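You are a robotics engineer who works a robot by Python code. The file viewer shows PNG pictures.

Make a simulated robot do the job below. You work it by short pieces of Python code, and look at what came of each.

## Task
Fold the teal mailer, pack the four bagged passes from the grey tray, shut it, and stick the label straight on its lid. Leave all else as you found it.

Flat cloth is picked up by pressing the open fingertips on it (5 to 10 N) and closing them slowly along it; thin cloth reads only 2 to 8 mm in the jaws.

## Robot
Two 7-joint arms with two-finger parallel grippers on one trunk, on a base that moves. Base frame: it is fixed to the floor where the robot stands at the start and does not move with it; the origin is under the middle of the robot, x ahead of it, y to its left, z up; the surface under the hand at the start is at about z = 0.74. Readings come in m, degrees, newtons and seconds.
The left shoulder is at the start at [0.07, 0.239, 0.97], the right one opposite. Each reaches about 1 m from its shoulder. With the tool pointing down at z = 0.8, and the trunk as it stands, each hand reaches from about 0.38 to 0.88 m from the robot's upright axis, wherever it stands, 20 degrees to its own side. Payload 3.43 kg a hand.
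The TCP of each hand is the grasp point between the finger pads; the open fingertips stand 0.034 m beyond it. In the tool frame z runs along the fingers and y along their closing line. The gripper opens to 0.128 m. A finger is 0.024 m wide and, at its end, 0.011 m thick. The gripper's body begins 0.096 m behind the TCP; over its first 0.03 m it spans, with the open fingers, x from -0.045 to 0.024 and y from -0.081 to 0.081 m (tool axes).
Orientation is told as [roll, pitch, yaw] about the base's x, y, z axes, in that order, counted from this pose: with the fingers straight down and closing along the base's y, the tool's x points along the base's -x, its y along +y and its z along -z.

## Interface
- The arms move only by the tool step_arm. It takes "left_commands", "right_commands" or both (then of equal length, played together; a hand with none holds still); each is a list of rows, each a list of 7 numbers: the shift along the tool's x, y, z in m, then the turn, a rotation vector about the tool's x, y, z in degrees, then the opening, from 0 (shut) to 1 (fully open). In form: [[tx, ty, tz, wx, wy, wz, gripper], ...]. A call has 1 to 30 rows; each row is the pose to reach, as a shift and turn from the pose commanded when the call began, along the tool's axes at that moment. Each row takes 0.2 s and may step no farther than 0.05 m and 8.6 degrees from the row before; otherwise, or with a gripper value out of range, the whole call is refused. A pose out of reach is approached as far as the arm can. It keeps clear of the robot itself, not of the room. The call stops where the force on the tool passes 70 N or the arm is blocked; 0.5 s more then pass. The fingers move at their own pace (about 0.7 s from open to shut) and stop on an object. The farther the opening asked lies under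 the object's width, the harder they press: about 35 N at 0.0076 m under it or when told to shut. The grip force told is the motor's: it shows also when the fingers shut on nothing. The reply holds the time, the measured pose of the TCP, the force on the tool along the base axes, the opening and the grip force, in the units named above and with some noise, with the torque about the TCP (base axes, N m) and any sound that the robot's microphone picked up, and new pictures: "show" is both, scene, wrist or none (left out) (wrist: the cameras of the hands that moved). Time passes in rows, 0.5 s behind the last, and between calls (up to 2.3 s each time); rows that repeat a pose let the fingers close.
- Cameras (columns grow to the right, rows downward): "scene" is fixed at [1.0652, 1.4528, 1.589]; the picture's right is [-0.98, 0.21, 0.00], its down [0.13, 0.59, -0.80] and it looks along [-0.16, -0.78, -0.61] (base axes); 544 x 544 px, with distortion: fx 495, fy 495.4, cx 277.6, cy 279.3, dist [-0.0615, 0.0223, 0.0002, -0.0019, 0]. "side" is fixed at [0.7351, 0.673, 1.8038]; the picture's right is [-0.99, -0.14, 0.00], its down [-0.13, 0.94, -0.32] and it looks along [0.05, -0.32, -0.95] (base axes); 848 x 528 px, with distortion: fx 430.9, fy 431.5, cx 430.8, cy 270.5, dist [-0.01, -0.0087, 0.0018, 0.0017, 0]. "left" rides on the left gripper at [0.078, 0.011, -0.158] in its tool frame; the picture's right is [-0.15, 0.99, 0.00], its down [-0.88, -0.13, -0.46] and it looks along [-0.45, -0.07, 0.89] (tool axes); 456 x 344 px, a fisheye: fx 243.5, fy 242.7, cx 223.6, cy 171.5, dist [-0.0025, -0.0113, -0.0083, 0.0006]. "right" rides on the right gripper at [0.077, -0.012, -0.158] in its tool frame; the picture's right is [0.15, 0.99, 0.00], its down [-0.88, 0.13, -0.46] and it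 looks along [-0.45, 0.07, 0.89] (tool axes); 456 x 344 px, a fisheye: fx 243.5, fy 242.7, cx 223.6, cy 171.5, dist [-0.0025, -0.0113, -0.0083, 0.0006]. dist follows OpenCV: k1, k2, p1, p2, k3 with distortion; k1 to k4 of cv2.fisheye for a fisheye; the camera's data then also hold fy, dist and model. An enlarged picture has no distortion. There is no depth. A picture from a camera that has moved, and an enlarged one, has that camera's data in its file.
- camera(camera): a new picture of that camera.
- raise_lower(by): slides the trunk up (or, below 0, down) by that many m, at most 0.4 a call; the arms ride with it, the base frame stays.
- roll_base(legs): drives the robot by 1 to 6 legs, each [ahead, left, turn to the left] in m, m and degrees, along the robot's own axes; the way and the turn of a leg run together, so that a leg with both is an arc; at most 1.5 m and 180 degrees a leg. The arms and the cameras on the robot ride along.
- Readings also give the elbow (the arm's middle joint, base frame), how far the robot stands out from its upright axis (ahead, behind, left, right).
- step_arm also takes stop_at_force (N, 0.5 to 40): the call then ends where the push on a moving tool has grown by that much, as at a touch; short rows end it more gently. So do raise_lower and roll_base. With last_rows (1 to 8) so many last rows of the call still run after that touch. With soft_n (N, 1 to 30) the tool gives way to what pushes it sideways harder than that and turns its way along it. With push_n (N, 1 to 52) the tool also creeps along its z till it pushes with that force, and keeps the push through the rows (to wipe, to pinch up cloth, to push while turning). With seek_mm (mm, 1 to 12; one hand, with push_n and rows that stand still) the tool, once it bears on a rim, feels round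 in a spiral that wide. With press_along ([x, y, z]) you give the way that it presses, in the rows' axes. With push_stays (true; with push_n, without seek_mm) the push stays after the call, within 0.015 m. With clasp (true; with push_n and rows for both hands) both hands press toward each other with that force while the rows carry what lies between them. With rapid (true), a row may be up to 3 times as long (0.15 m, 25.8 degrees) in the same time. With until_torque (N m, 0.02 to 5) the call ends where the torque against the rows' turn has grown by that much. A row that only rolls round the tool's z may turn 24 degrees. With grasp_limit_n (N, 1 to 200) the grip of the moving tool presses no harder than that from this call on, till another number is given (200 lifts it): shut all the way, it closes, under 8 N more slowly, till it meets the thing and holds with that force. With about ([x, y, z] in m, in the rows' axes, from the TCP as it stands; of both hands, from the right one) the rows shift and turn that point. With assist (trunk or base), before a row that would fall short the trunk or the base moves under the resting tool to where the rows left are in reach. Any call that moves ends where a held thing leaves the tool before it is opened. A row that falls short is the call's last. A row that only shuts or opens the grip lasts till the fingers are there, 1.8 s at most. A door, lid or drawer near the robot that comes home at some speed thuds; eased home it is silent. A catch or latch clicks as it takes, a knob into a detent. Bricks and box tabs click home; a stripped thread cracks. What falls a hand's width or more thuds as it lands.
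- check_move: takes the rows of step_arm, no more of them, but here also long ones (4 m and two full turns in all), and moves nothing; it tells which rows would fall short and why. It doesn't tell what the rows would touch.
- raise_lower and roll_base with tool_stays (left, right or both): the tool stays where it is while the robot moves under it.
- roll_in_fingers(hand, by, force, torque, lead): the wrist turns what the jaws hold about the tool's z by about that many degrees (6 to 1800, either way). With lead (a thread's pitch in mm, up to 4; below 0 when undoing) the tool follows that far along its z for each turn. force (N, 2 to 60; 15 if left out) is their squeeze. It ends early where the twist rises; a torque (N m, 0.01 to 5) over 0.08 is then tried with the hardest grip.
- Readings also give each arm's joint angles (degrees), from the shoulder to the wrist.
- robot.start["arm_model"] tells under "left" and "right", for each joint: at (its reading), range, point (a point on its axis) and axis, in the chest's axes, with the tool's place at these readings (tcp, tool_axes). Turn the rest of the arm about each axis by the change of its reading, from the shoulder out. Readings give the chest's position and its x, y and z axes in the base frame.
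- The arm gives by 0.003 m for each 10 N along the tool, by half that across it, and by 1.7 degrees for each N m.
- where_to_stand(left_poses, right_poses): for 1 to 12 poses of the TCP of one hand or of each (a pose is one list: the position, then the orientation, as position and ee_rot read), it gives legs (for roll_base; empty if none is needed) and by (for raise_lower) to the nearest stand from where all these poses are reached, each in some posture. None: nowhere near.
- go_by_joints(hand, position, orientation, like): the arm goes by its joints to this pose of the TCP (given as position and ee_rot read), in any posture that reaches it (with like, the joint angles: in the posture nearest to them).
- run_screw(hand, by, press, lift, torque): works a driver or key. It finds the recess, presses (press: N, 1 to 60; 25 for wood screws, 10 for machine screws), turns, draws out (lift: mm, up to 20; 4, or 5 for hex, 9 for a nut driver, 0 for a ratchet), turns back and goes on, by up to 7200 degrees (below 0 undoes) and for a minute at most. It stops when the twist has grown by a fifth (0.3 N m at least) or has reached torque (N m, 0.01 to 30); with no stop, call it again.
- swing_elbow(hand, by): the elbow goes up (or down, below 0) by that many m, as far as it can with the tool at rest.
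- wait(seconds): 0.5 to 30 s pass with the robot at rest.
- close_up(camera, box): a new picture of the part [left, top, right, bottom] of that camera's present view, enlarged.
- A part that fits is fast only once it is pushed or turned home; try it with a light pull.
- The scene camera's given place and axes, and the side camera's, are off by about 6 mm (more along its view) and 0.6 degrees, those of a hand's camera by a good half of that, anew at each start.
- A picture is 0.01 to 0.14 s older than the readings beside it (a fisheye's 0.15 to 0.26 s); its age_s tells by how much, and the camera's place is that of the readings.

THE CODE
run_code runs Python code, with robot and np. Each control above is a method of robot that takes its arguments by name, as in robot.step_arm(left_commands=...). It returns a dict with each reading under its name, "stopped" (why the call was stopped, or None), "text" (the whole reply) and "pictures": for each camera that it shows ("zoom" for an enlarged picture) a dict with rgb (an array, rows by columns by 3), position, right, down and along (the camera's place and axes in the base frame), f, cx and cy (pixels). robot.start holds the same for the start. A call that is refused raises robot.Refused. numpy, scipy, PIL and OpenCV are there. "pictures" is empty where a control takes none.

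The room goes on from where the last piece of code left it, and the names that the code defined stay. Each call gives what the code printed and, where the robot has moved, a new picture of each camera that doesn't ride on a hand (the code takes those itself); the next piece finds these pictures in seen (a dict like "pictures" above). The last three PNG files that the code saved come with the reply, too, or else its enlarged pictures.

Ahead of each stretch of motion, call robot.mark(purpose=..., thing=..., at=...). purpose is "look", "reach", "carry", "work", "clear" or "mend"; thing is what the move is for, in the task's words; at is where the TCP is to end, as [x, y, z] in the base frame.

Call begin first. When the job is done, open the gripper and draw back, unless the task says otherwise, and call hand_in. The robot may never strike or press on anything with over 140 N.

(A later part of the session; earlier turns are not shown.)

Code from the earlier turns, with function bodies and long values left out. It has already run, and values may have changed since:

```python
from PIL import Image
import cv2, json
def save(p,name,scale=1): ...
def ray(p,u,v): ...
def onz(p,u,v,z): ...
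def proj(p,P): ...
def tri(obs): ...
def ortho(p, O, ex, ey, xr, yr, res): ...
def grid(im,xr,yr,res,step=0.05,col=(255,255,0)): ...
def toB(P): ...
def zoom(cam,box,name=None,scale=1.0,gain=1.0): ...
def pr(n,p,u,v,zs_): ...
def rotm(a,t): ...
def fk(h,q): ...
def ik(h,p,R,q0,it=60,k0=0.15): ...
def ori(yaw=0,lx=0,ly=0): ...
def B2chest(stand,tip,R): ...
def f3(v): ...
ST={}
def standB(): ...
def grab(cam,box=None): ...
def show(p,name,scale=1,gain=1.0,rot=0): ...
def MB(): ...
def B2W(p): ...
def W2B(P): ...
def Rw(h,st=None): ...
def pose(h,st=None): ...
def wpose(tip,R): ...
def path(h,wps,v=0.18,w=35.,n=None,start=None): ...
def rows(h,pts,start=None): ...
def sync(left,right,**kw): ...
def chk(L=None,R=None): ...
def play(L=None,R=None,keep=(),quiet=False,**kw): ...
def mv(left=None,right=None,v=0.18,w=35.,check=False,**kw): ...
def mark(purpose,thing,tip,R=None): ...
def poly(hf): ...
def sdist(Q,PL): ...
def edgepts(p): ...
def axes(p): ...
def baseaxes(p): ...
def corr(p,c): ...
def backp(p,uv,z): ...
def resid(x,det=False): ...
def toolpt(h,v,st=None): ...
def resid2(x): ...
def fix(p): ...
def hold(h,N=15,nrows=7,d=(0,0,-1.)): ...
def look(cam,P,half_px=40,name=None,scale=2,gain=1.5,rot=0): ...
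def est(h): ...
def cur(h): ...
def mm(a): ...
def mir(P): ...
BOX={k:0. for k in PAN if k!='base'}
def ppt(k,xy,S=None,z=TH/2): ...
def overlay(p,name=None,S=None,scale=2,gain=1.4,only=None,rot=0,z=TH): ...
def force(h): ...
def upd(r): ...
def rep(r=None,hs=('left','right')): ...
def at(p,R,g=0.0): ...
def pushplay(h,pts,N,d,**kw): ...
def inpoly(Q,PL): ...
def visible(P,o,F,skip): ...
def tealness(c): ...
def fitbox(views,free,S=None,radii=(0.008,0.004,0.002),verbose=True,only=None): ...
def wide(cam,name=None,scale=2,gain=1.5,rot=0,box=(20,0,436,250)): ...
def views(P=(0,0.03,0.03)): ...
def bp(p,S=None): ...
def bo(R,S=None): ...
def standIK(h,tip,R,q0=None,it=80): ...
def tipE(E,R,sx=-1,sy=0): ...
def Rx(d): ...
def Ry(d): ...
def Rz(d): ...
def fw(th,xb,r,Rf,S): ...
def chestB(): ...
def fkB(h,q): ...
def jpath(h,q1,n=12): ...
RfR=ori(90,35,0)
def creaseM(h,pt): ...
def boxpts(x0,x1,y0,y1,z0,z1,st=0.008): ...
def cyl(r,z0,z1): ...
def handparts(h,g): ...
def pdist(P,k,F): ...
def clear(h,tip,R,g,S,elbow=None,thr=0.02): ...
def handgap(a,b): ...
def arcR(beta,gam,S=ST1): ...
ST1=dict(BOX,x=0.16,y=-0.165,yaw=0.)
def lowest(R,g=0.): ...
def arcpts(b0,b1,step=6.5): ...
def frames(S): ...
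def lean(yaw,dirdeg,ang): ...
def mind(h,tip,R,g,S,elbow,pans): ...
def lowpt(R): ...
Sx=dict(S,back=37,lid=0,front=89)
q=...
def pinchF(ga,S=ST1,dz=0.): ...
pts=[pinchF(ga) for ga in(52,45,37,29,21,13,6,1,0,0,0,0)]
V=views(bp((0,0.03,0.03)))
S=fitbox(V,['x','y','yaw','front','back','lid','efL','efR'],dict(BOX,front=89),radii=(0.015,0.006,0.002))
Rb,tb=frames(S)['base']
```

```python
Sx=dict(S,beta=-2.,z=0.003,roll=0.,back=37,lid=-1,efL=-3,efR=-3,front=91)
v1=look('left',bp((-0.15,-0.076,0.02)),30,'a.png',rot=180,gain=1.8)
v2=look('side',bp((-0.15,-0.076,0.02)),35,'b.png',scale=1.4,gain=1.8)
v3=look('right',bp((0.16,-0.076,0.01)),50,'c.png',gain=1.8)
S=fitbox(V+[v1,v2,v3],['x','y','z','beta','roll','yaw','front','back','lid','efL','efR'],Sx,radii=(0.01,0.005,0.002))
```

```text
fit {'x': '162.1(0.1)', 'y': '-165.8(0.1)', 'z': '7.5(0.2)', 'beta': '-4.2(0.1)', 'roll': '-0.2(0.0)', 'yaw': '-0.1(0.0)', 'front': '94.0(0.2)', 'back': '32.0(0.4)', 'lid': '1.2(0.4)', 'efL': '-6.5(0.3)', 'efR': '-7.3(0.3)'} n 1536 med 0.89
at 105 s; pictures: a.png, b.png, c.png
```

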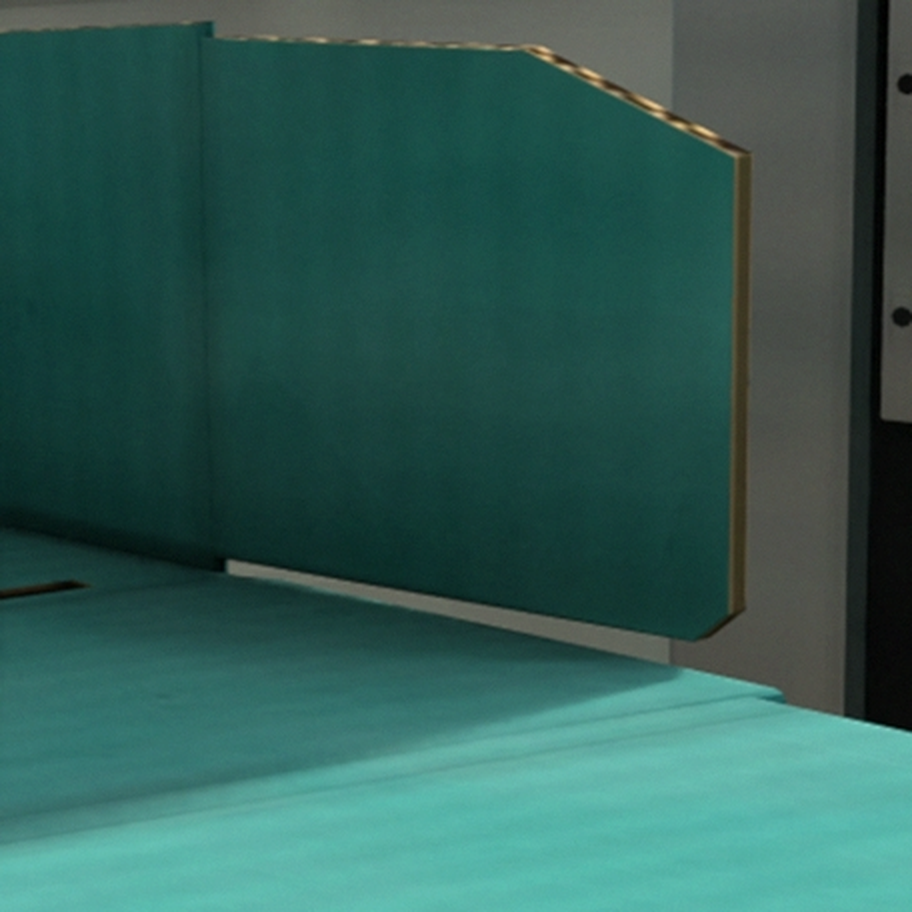

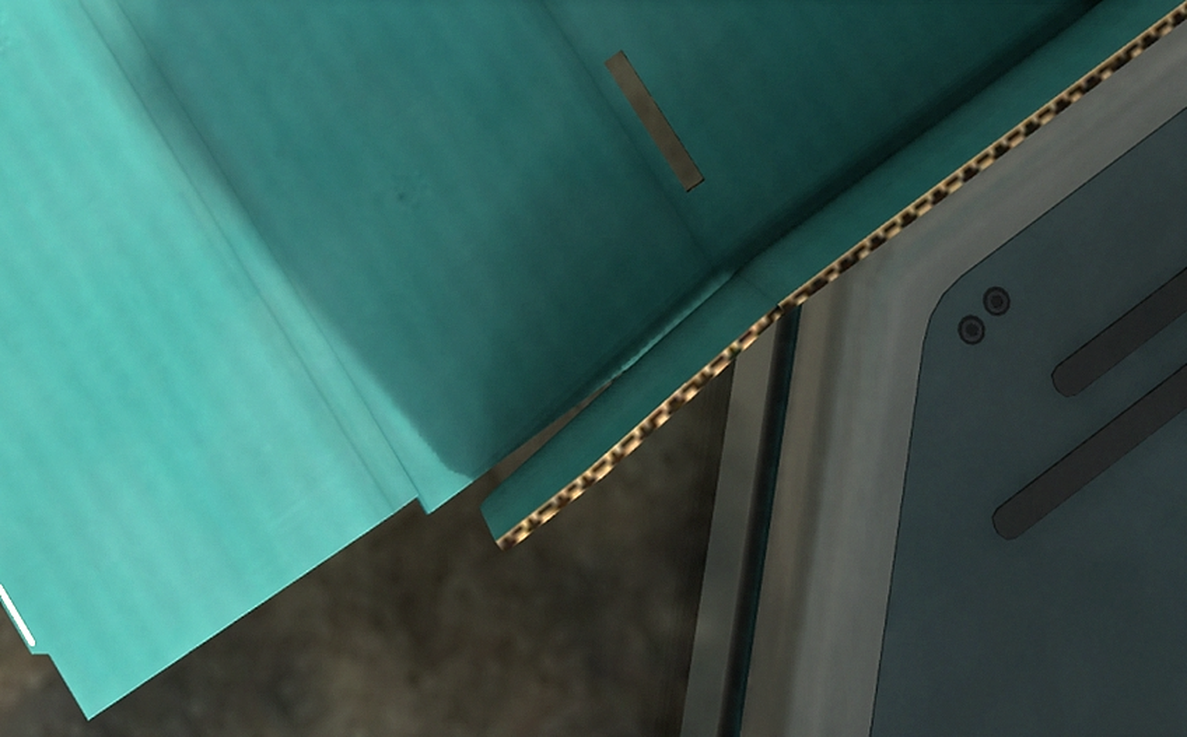

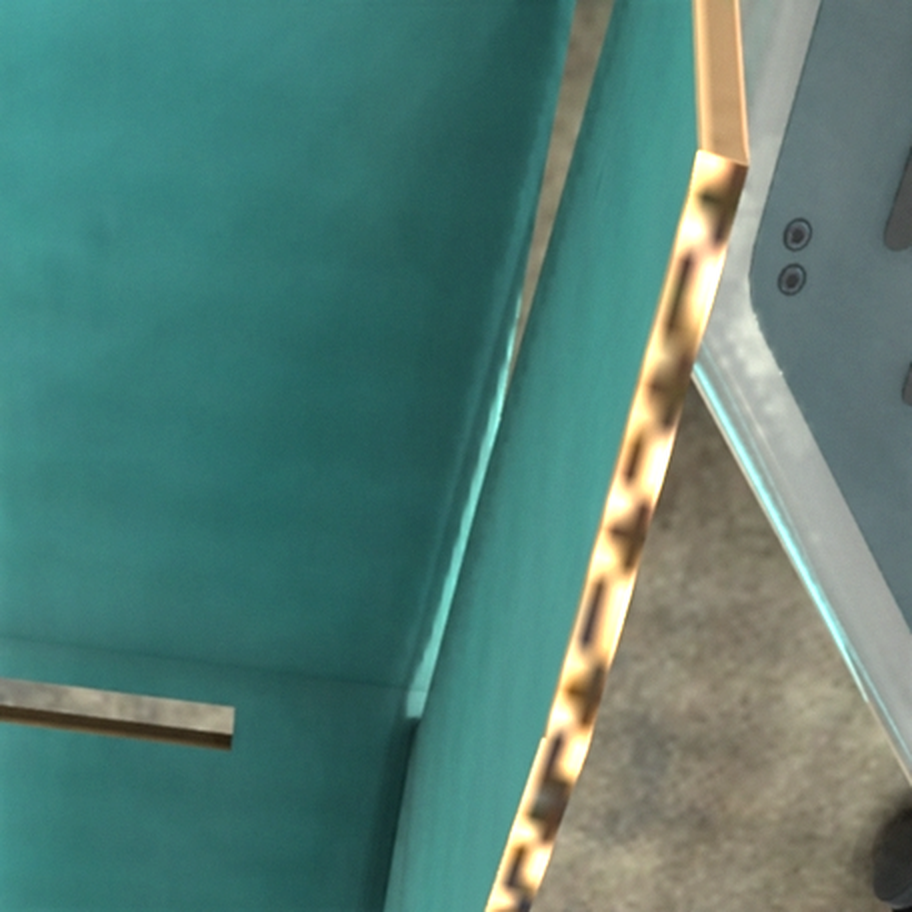

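```python
mark('mend','teal mailer',*arcR(0,0,ST1))
t0,R0_=arcR(0,0,ST1); t0=t0+[0,0,0.0005]
r=play(R=[(t0+[0,0,0.002],R0_,0.0),(t0+[0,0,0.002],R0_,0.15),(t0+[0,0,0.001],R0_,0.3),(t0,R0_,0.45),(t0,R0_,0.55),(t0,R0_,0.55)],keep=['right'])
V=views(bp((0,0.03,0.03)))
S=fitbox(V,['x','y','yaw','front','back','lid','efL','efR'],dict(BOX,front=78,efL=-6,efR=-6),radii=(0.02,0.01,0.005,0.002)); overlay(V[0],'a.png',S,scale=1.4); overlay(V[2],'b.png',S)
```

```text
t 106.5 stopped: None
  R tip [ 211.8 -241.2   54.9] z [-0.571 -0.004 -0.821] y [-0.001 -1.     0.006] F [-0.2  0.   0.1] M [ 0.02 -0.02 -0.01] w 0.0707 0.1 q [ 41  38 -79 134  49 -64  -2] elb [ 0.7  -0.28  0.25]
fit {'x': '162.0(0.2)', 'y': '-161.7(0.1)', 'yaw': '-0.1(0.0)', 'front': '91.7(0.6)', 'back': '12.6(0.4)', 'lid': '13.3(0.6)', 'efL': '174.7(30.0)', 'efR': '-0.9(1.6)'} n 775 med 1.08
at 107 s; pictures: scene, side, a.png, b.png
```

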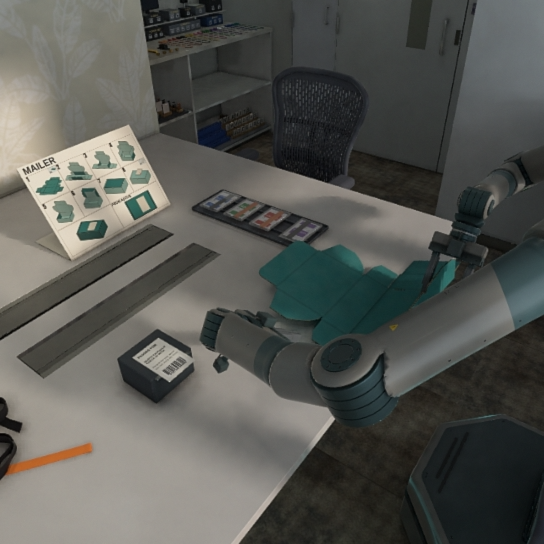

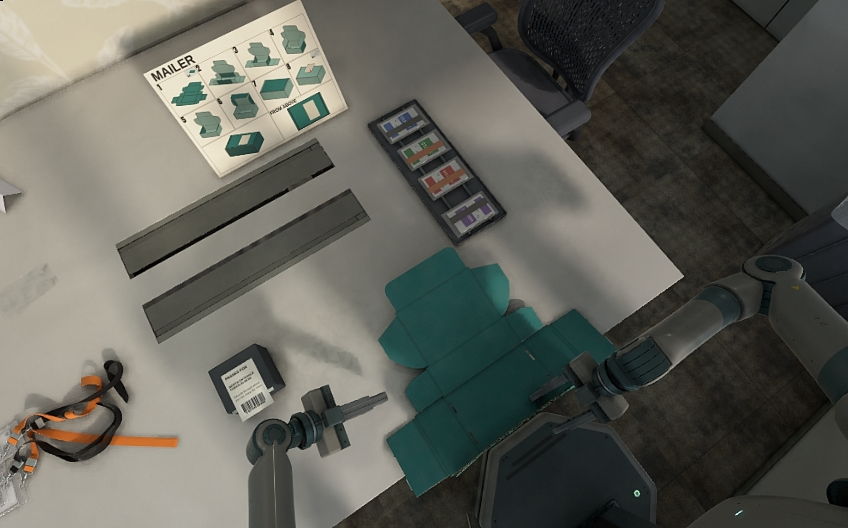

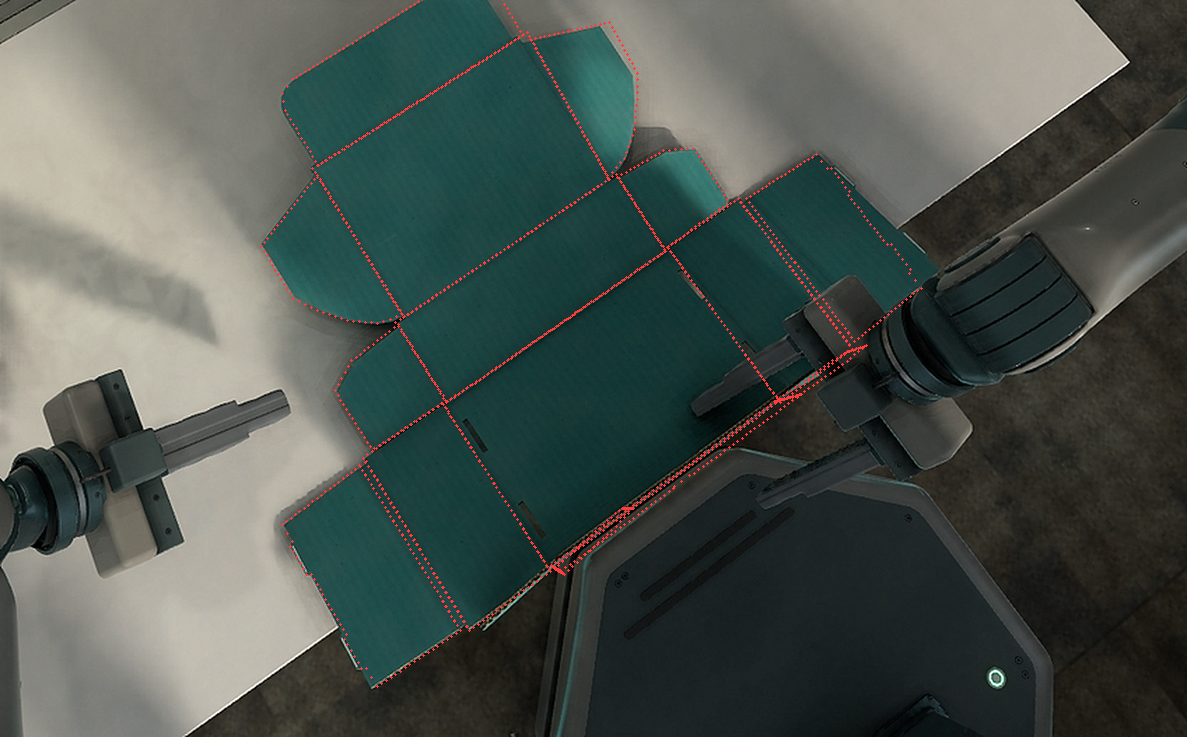

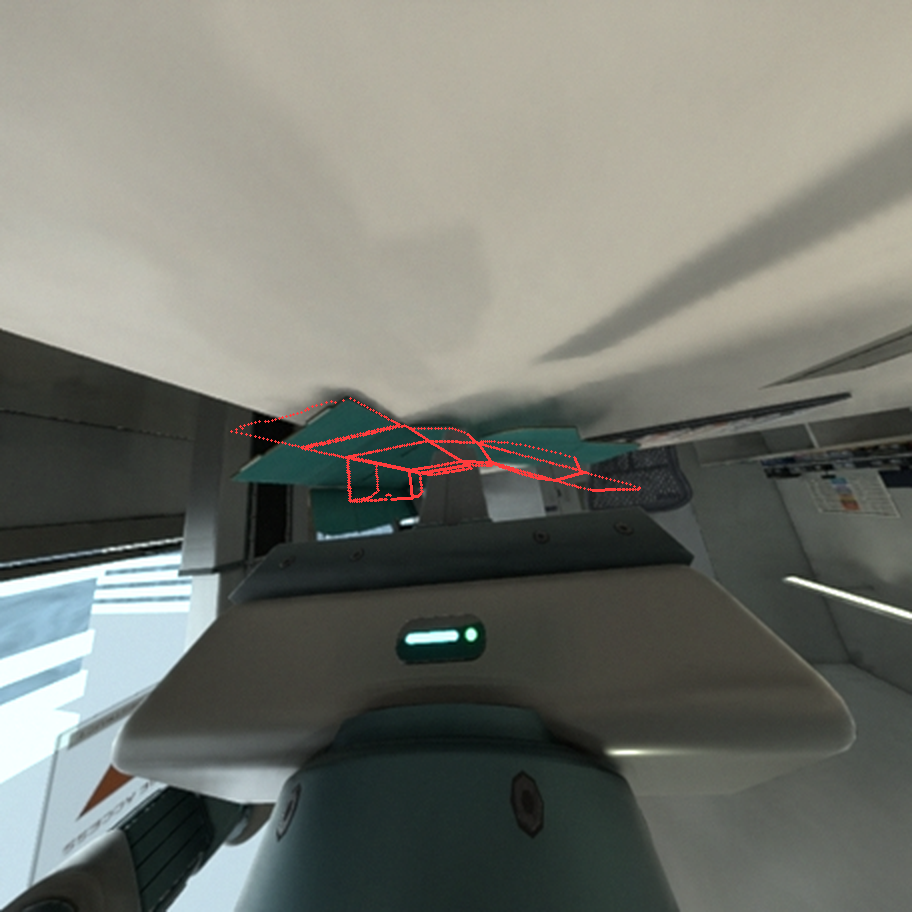

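```python
S=fitbox(V,['x','y','yaw','beta','front','back','lid'],dict(BOX,beta=17,front=78,back=32,lid=-1,efL=-6,efR=-6),radii=(0.015,0.008,0.004,0.002)); overlay(V[3],'a.png',S); overlay(V[2],'b.png',S)
print(clear('right',*pose('right'),0.55,S))
```

```text
fit {'x': '162.4(0.1)', 'y': '-162.8(0.1)', 'yaw': '0.0(0.0)', 'beta': '18.5(0.1)', 'front': '82.3(0.4)', 'back': '32.6(0.3)', 'lid': '-2.8(0.4)'} n 1435 med 1.05
['finger-base 5', 'finger-front 9', 'finger-efR 10']
at 107 s; pictures: a.png, b.png
```

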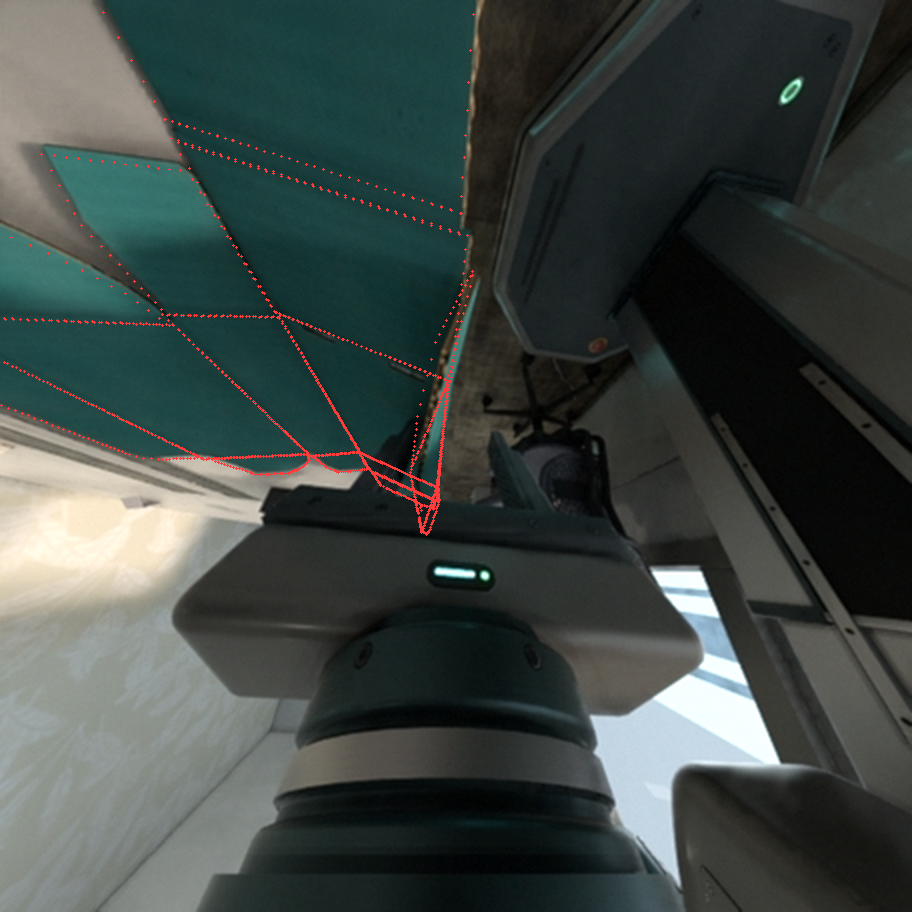

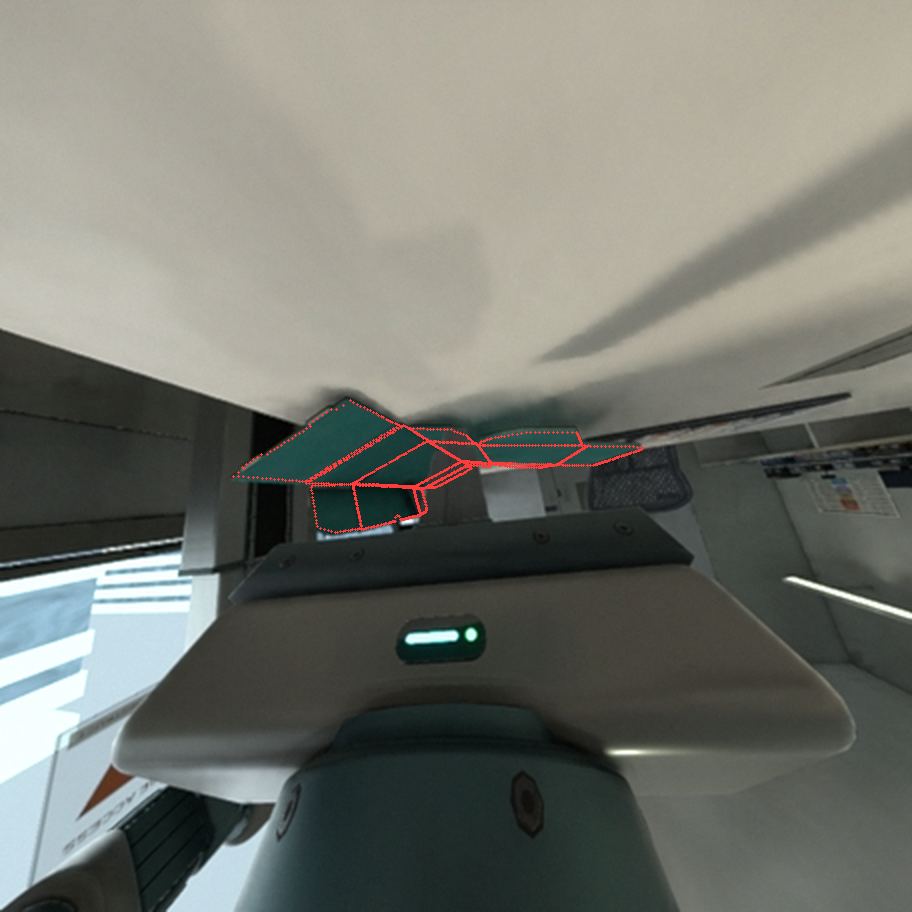

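```python
SR=dict(S); ST1=dict(BOX,x=0.1622,y=-0.1635,yaw=0.,efL=-6,efR=-6,beta=0.,z=0.,roll=0.); BOX.update(ST1); BOX.update(front=90,back=35,lid=-2)
def lidpush(a,rad=0.178,xb=-0.128,off=0.017,S=None):
    t=np.radians(a); return bp((xb,0.076+rad*np.cos(t)+off*np.sin(t),0.002+rad*np.sin(t)-off*np.cos(t)),S or ST1)
RLp=ori(0,-58,0)
q=ST['left_joint angles']
for a_,xb in((22,-0.215),(22,-0.128),(40,-0.128),(70,-0.128),(100,-0.128),(125,-0.128),(147,-0.128)):
    tip=lidpush(a_,xb=xb); o=standIK('left',tip,RLp,q); q=o[0]
    Sx=dict(BOX,back=max(35,min(a_,138)),lid=max(0,a_-138)*1.7-1,front=50)
    print(a_,tip.round(3),clear('left',tip,RLp,0,Sx,o[3],0.015),clear('right',*arcR(0,-40,ST1),0.025,Sx,None,0.02),o)
```

```text
22 [-0.053  0.084  0.053] [] ['finger-front -1'] (array([ 51.,  38., -56.,  45., 123., -81., -13.]), np.float64(0.0), np.float64(0.0), array([-0.26, -0.24,  0.3 ]))
22 [0.034 0.084 0.053] ['finger-wL 5'] ['finger-front -1'] (array([ 45.,  34., -47.,  57., 112., -75.,  -1.]), np.float64(0.0), np.float64(0.0), array([-0.24, -0.24,  0.27]))
40 [0.034 0.06  0.103] ['finger-lid 14', 'finger-wL -1'] ['finger-front -1'] (array([ 42.,  38., -42.,  71., 109., -76.,   9.]), np.float64(0.0), np.float64(0.0), array([-0.27, -0.27,  0.27]))
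70 [ 0.034 -0.011  0.163] ['finger-lid 14', 'finger-wL -1'] ['finger-front -1'] (array([ 36.,  47., -37.,  93., 110., -72.,  21.]), np.float64(0.0), np.float64(0.0), array([-0.32, -0.32,  0.28]))
100 [ 0.034 -0.102  0.18 ] ['finger-lid 14', 'finger-wL 1'] ['finger-front -1'] (array([ 24.,  56., -32., 111., 110., -66.,  27.]), np.float64(0.0), np.float64(0.0), array([-0.36, -0.39,  0.29]))
125 [ 0.034 -0.176  0.158] ['finger-wL -1'] ['finger-front -1'] (array([ 11.,  62., -27., 121., 109., -59.,  26.]), np.float64(0.0), np.float64(0.0), array([-0.39, -0.45,  0.3 ]))
147 [ 0.034 -0.228  0.113] ['finger-wL -1'] ['finger-front -1', 'finger-tuck 12', 'body-tuck 1'] (array([ -1.,  63., -25., 123., 106., -54.,  20.]), np.float64(0.0), np.float64(0.0), array([-0.39, -0.5 ,  0.3 ]))
at 107 s; pictures: none, as the robot has not moved
```

```python
c1=look('right',(-0.22,-0.7,0.15),70,'a.png',gain=2.2)
c2=look('left',(-0.22,-0.7,0.15),70,'b.png',gain=2.2)
im=np.array(Image.open('a.png'))
for z in(0.0,0.2,0.4,0.6):
    for y in(-0.5,-0.6,-0.7,-0.8,-0.9):
        u,v=proj(c1,B2W((-0.2,y,z)))*2; cv2.circle(im,(int(u),int(v)),3,(255,0,0),-1); cv2.putText(im,'%g,%g'%(y,z),(int(u)+4,int(v)),0,0.4,(255,255,0),1)
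Image.fromarray(im).save('a.png')
print(W2B(c1['position']))
```

```text
out of view left [-61.5538 247.3643]
[ 0.3927 -0.2327  0.1741]
at 107 s; pictures: b.png, a.png
```

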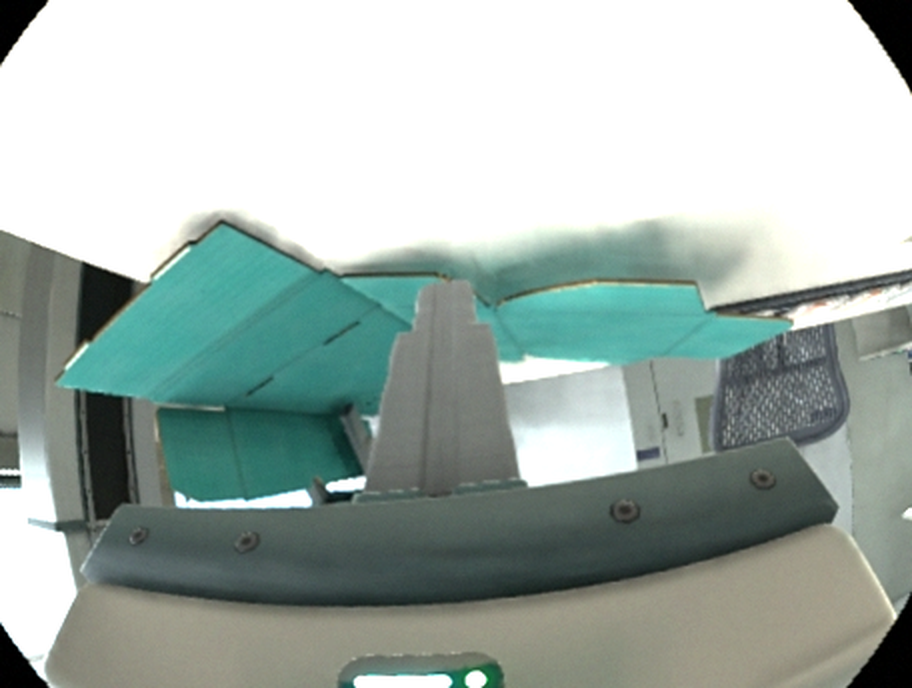

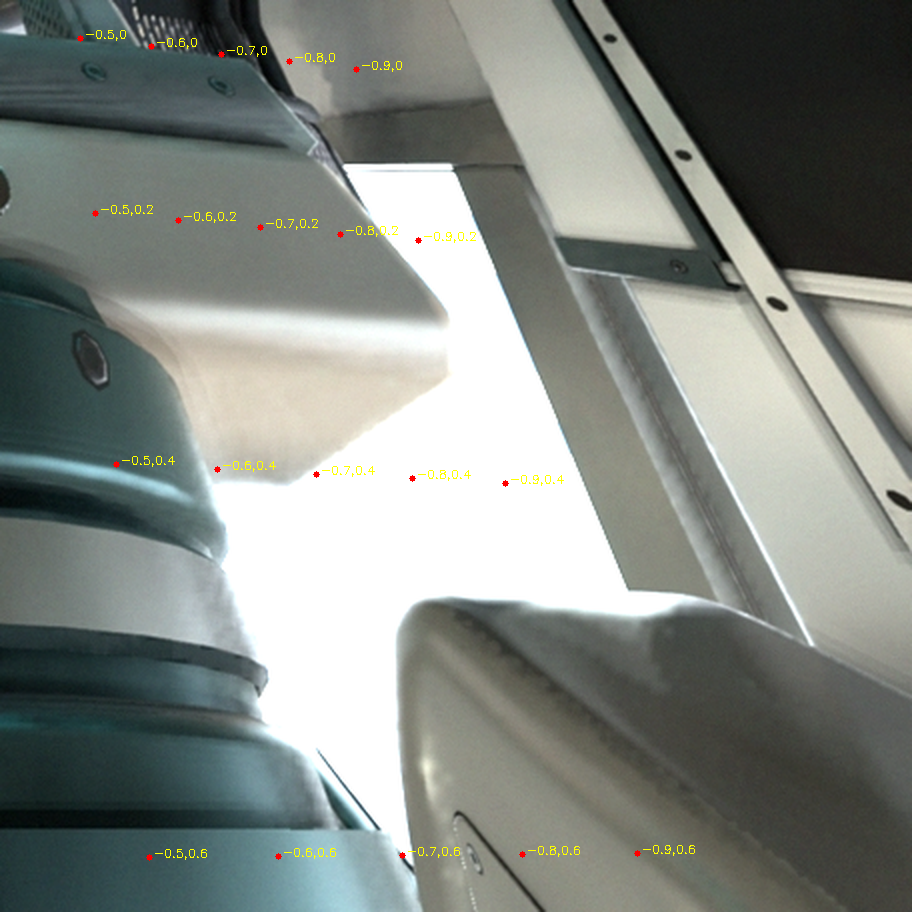

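```python
tg,Rg=arcR(18.5,11,ST1); tg=tg-np.array([0,0.0,0.003])
b=path('right',[(tg,Rg,0.3)],v=0.07)+[(tg,Rg,0.0)]*2
mark('mend','teal mailer',*arcR(0,-40,ST1))
r=play(R=b,keep=['right'])
def arcR(beta,gam,S=ST1,r=0.0495):
    b,g=np.radians([beta,gam]); Fp=np.array([0.05,0.076-0.152*np.cos(b),0.003+0.152*np.sin(b)])
    return bp(Fp+r*np.array([0,np.sin(g),np.cos(g)]),S),bo(Rx(-gam)@RfR,S)
b=[(*arcR(be,ga,ST1),0.0) for be,ga in[(16,8),(12,2),(7,-5),(3,-12),(0.5,-19),(0.3,-26),(0.3,-33),(0.3,-38),(0.3,-40),(0.3,-40)]]
a=path('left',[(lidpush(21,xb=-0.215),RLp,0.0)],v=0.12,w=45,n=len(b))
a+=path('left',[(lidpush(21),RLp,0.0)],v=0.12,start=a[-1][:2])
r=chk(a,b+[b[-1]]*(len(a)-len(b)))
r=play(a,b,keep=['right'])
V=views(bp((0,0.03,0.03)))
S=fitbox(V,['x','y','z','beta','yaw','front','back','lid'],dict(BOX,front=50),radii=(0.012,0.006,0.002)); overlay(V[0],'a.png',S,scale=1.4); overlay(V[2],'b.png',S)
```

```text
t 108.4 stopped: None
  R tip [ 214.3 -222.5   99.9] z [-0.57  -0.158 -0.806] y [-0.    -0.981  0.192] F [ 0.9 -0.3  0.2] M [-0.01 -0.04 -0.07] w 0.0024 34.4 q [ 49  38 -76 129  71 -66  -4] elb [ 0.7  -0.24  0.28]
check: every row is in reach
Traceback (most recent call last):
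  File "code68", line 13, in <module>
    r=play(a,b,keep=['right'])
  File "code17", line 52, in play
    r=upd(robot.step_arm(**a,**kw)); LOG.append(r['text'])
          ~~~~~~~~~~~~~~^^^^^^^^^^
Refused: row 1 steps farther than a row can; nothing moved
at 108 s; pictures: scene, side
```

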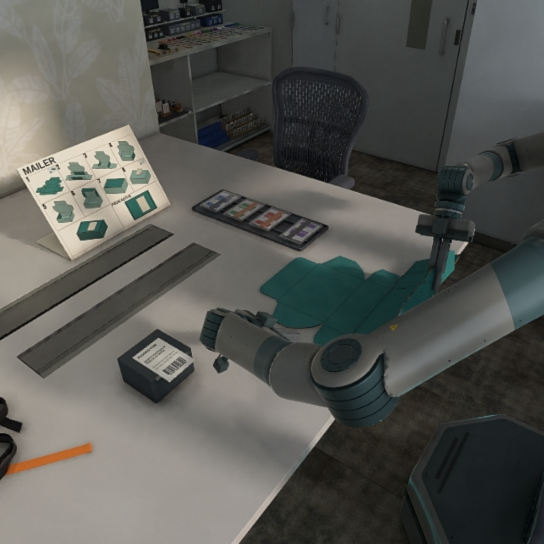

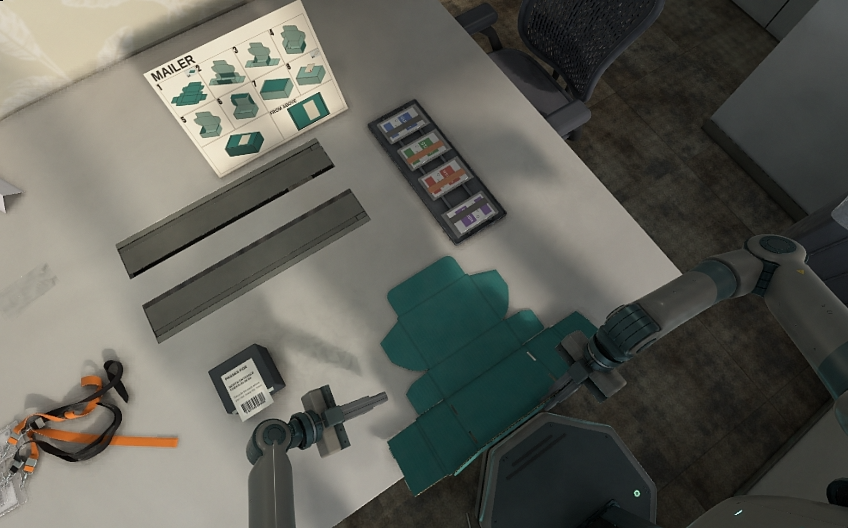

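```python
V=views(bp((0,0.03,0.03)))
S=fitbox(V,['x','y','yaw','beta','front','back','lid'],dict(SR,beta=26,front=76,back=30),radii=(0.02,0.01,0.005,0.002)); overlay(V[3],'a.png',S); overlay(V[2],'b.png',S)
Rf_,tf_=frames(S)['front']; p_,R_=pose('right'); print(Rf_.T@(p_-tf_), (Rf_.T@R_).round(3))
```

```text
fit {'x': '161.6(0.1)', 'y': '-170.2(0.1)', 'yaw': '-0.2(0.0)', 'beta': '30.6(0.1)', 'front': '71.5(0.3)', 'back': '32.0(0.3)', 'lid': '-1.5(0.4)'} n 1363 med 0.99
[ 0.0529 -0.0971 -0.0003] [[ 0.822  0.003 -0.569]
 [ 0.569  0.018  0.822]
 [ 0.012 -1.     0.013]]
at 108 s; pictures: a.png, b.png
```

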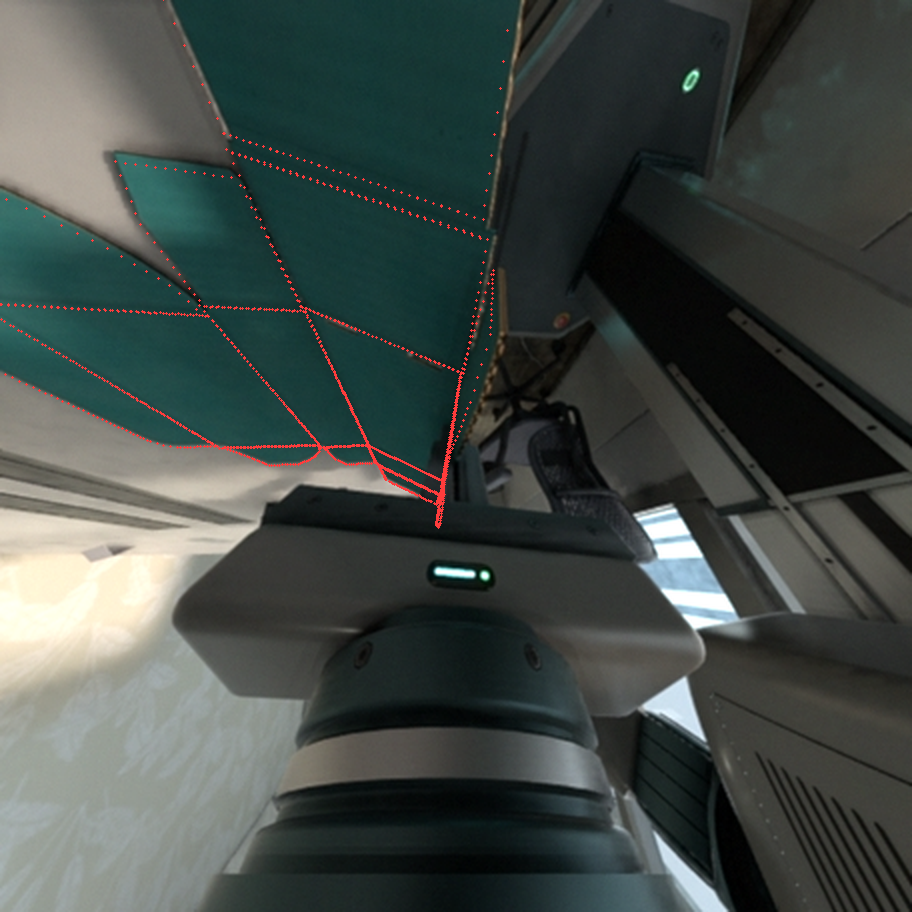

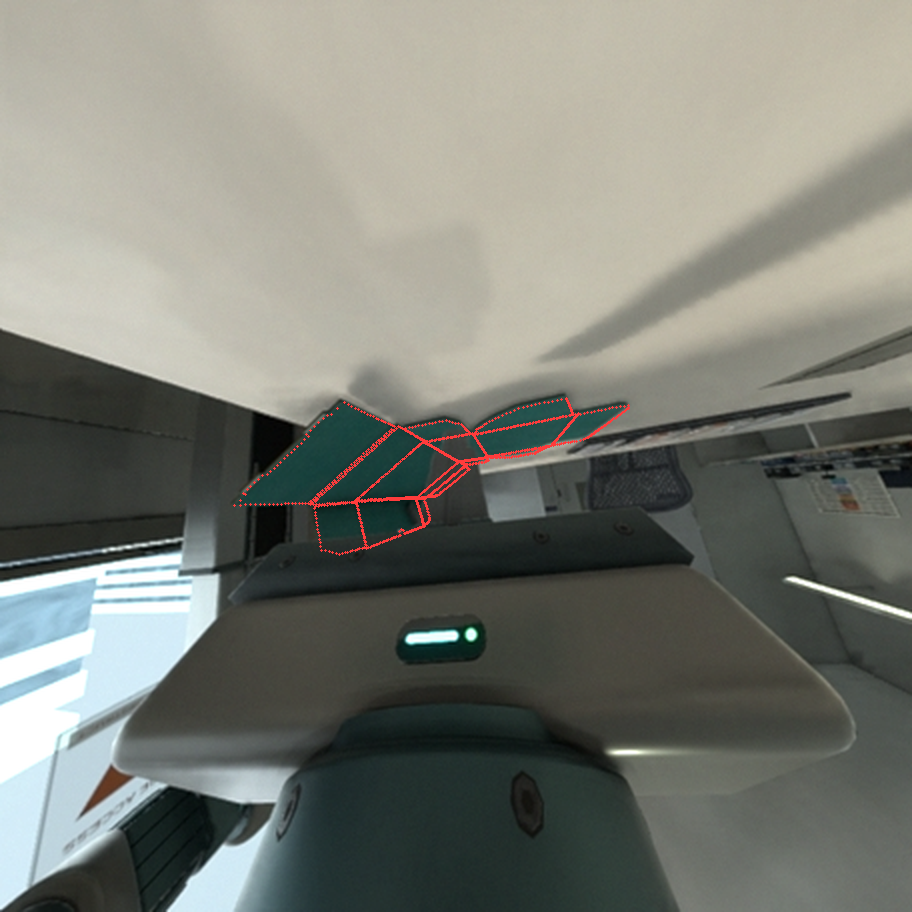

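```python
_path0=path
def path(h,wps,v=0.18,w=35.,n=None,start=None): return _path0(h,wps,v=min(v,0.23),w=min(w,41.),n=n,start=start)
def arcR(beta,gam,S=ST1,r=0.0205):
    b,g=np.radians([beta,gam]); Fp=np.array([0.052,0.076-0.152*np.cos(b),0.002+0.152*np.sin(b)])
    return bp(Fp+r*np.array([0,np.sin(g),np.cos(g)]),S),bo(Rx(-gam)@RfR,S)
ST1=dict(ST1,x=0.162,y=-0.168); BOX.update(x=0.162,y=-0.168)
print(arcR(30.6,11,ST1)[0],pose('right')[0])
for ga in(-40,-45): print(clear('right',*arcR(0,ga,ST1),0.025,dict(BOX,back=138,lid=14,front=90+ga),None,0.02),standIK('right',*arcR(0,ga,ST1)))
b=[(*arcR(be,ga,ST1),0.0) for be,ga in[(28,8),(23,2),(17,-5),(11,-12),(5,-19),(1,-26),(0.5,-33),(0.5,-39),(0.5,-43),(0.5,-43)]]
a=path('left',[(lidpush(21,xb=-0.215),RLp,0.0)],v=0.12,w=41,n=len(b))
a+=path('left',[(lidpush(21),RLp,0.0)],v=0.12,start=a[-1][:2])
r=chk(a,b+[b[-1]]*(len(a)-len(b)))
if 'every row' in r['text']:
    mark('reach','teal mailer',lidpush(21),RLp)
    r=play(a,b,keep=['right'])
    V=views(bp((0,0.03,0.03)))
    S=fitbox(V,['x','y','z','beta','yaw','front','back','lid'],dict(BOX,front=47),radii=(0.012,0.006,0.002)); overlay(V[0],'a.png',S,scale=1.4); overlay(V[2],'b.png',S)
```

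```text
[ 0.214  -0.2189  0.0995] [ 0.2143 -0.2225  0.0999]
['finger-base 13', 'finger-front 0', 'finger-efR 5', 'body-lid 15', 'body-tuck 2', 'body-wR 10'] (array([ 15.,  39., -83., 136., -16., -60.,  -9.]), np.float64(0.0), np.float64(0.0), array([ 0.71, -0.43,  0.17]))
['finger-base 13', 'finger-front 0', 'finger-efR 4', 'body-lid 19', 'body-tuck 4', 'body-wR 16'] (array([ 12.,  39., -83., 135., -24., -58.,  -9.]), np.float64(0.0), np.float64(0.0), array([ 0.71, -0.44,  0.16]))
check: every row is in reach
t 112.3 stopped: None
  L tip [36.9 78.6 52.7] z [ 0.851  0.001 -0.525] y [-0.525 -0.005 -0.851] F [ 0.8 -0.2 -1.5] M [-0.01  0.01  0.01] w 0.0001 26.7 q [ 58  41 -81  61 139 -61 -10] elb [-0.27 -0.22  0.33]
  R tip [ 214.6 -258.7   17.5] z [-0.57   0.556 -0.604] y [ 0.002 -0.735 -0.678] F [-0.1 -0.1  0. ] M [-0.02  0.06 -0.07] w 0.0024 34.9 q [ 16  39 -88 136 -22 -61  -5] elb [ 0.71 -0.42  0.17]
fit {'x': '161.0(0.1)', 'y': '-170.0(0.1)', 'z': '2.9(0.2)', 'beta': '-0.7(0.2)', 'yaw': '0.2(0.0)', 'front': '48.2(0.3)', 'back': '31.9(0.3)', 'lid': '0.1(0.3)'} n 1436 med 0.82
at 112 s; pictures: scene, side, a.png, b.png
```

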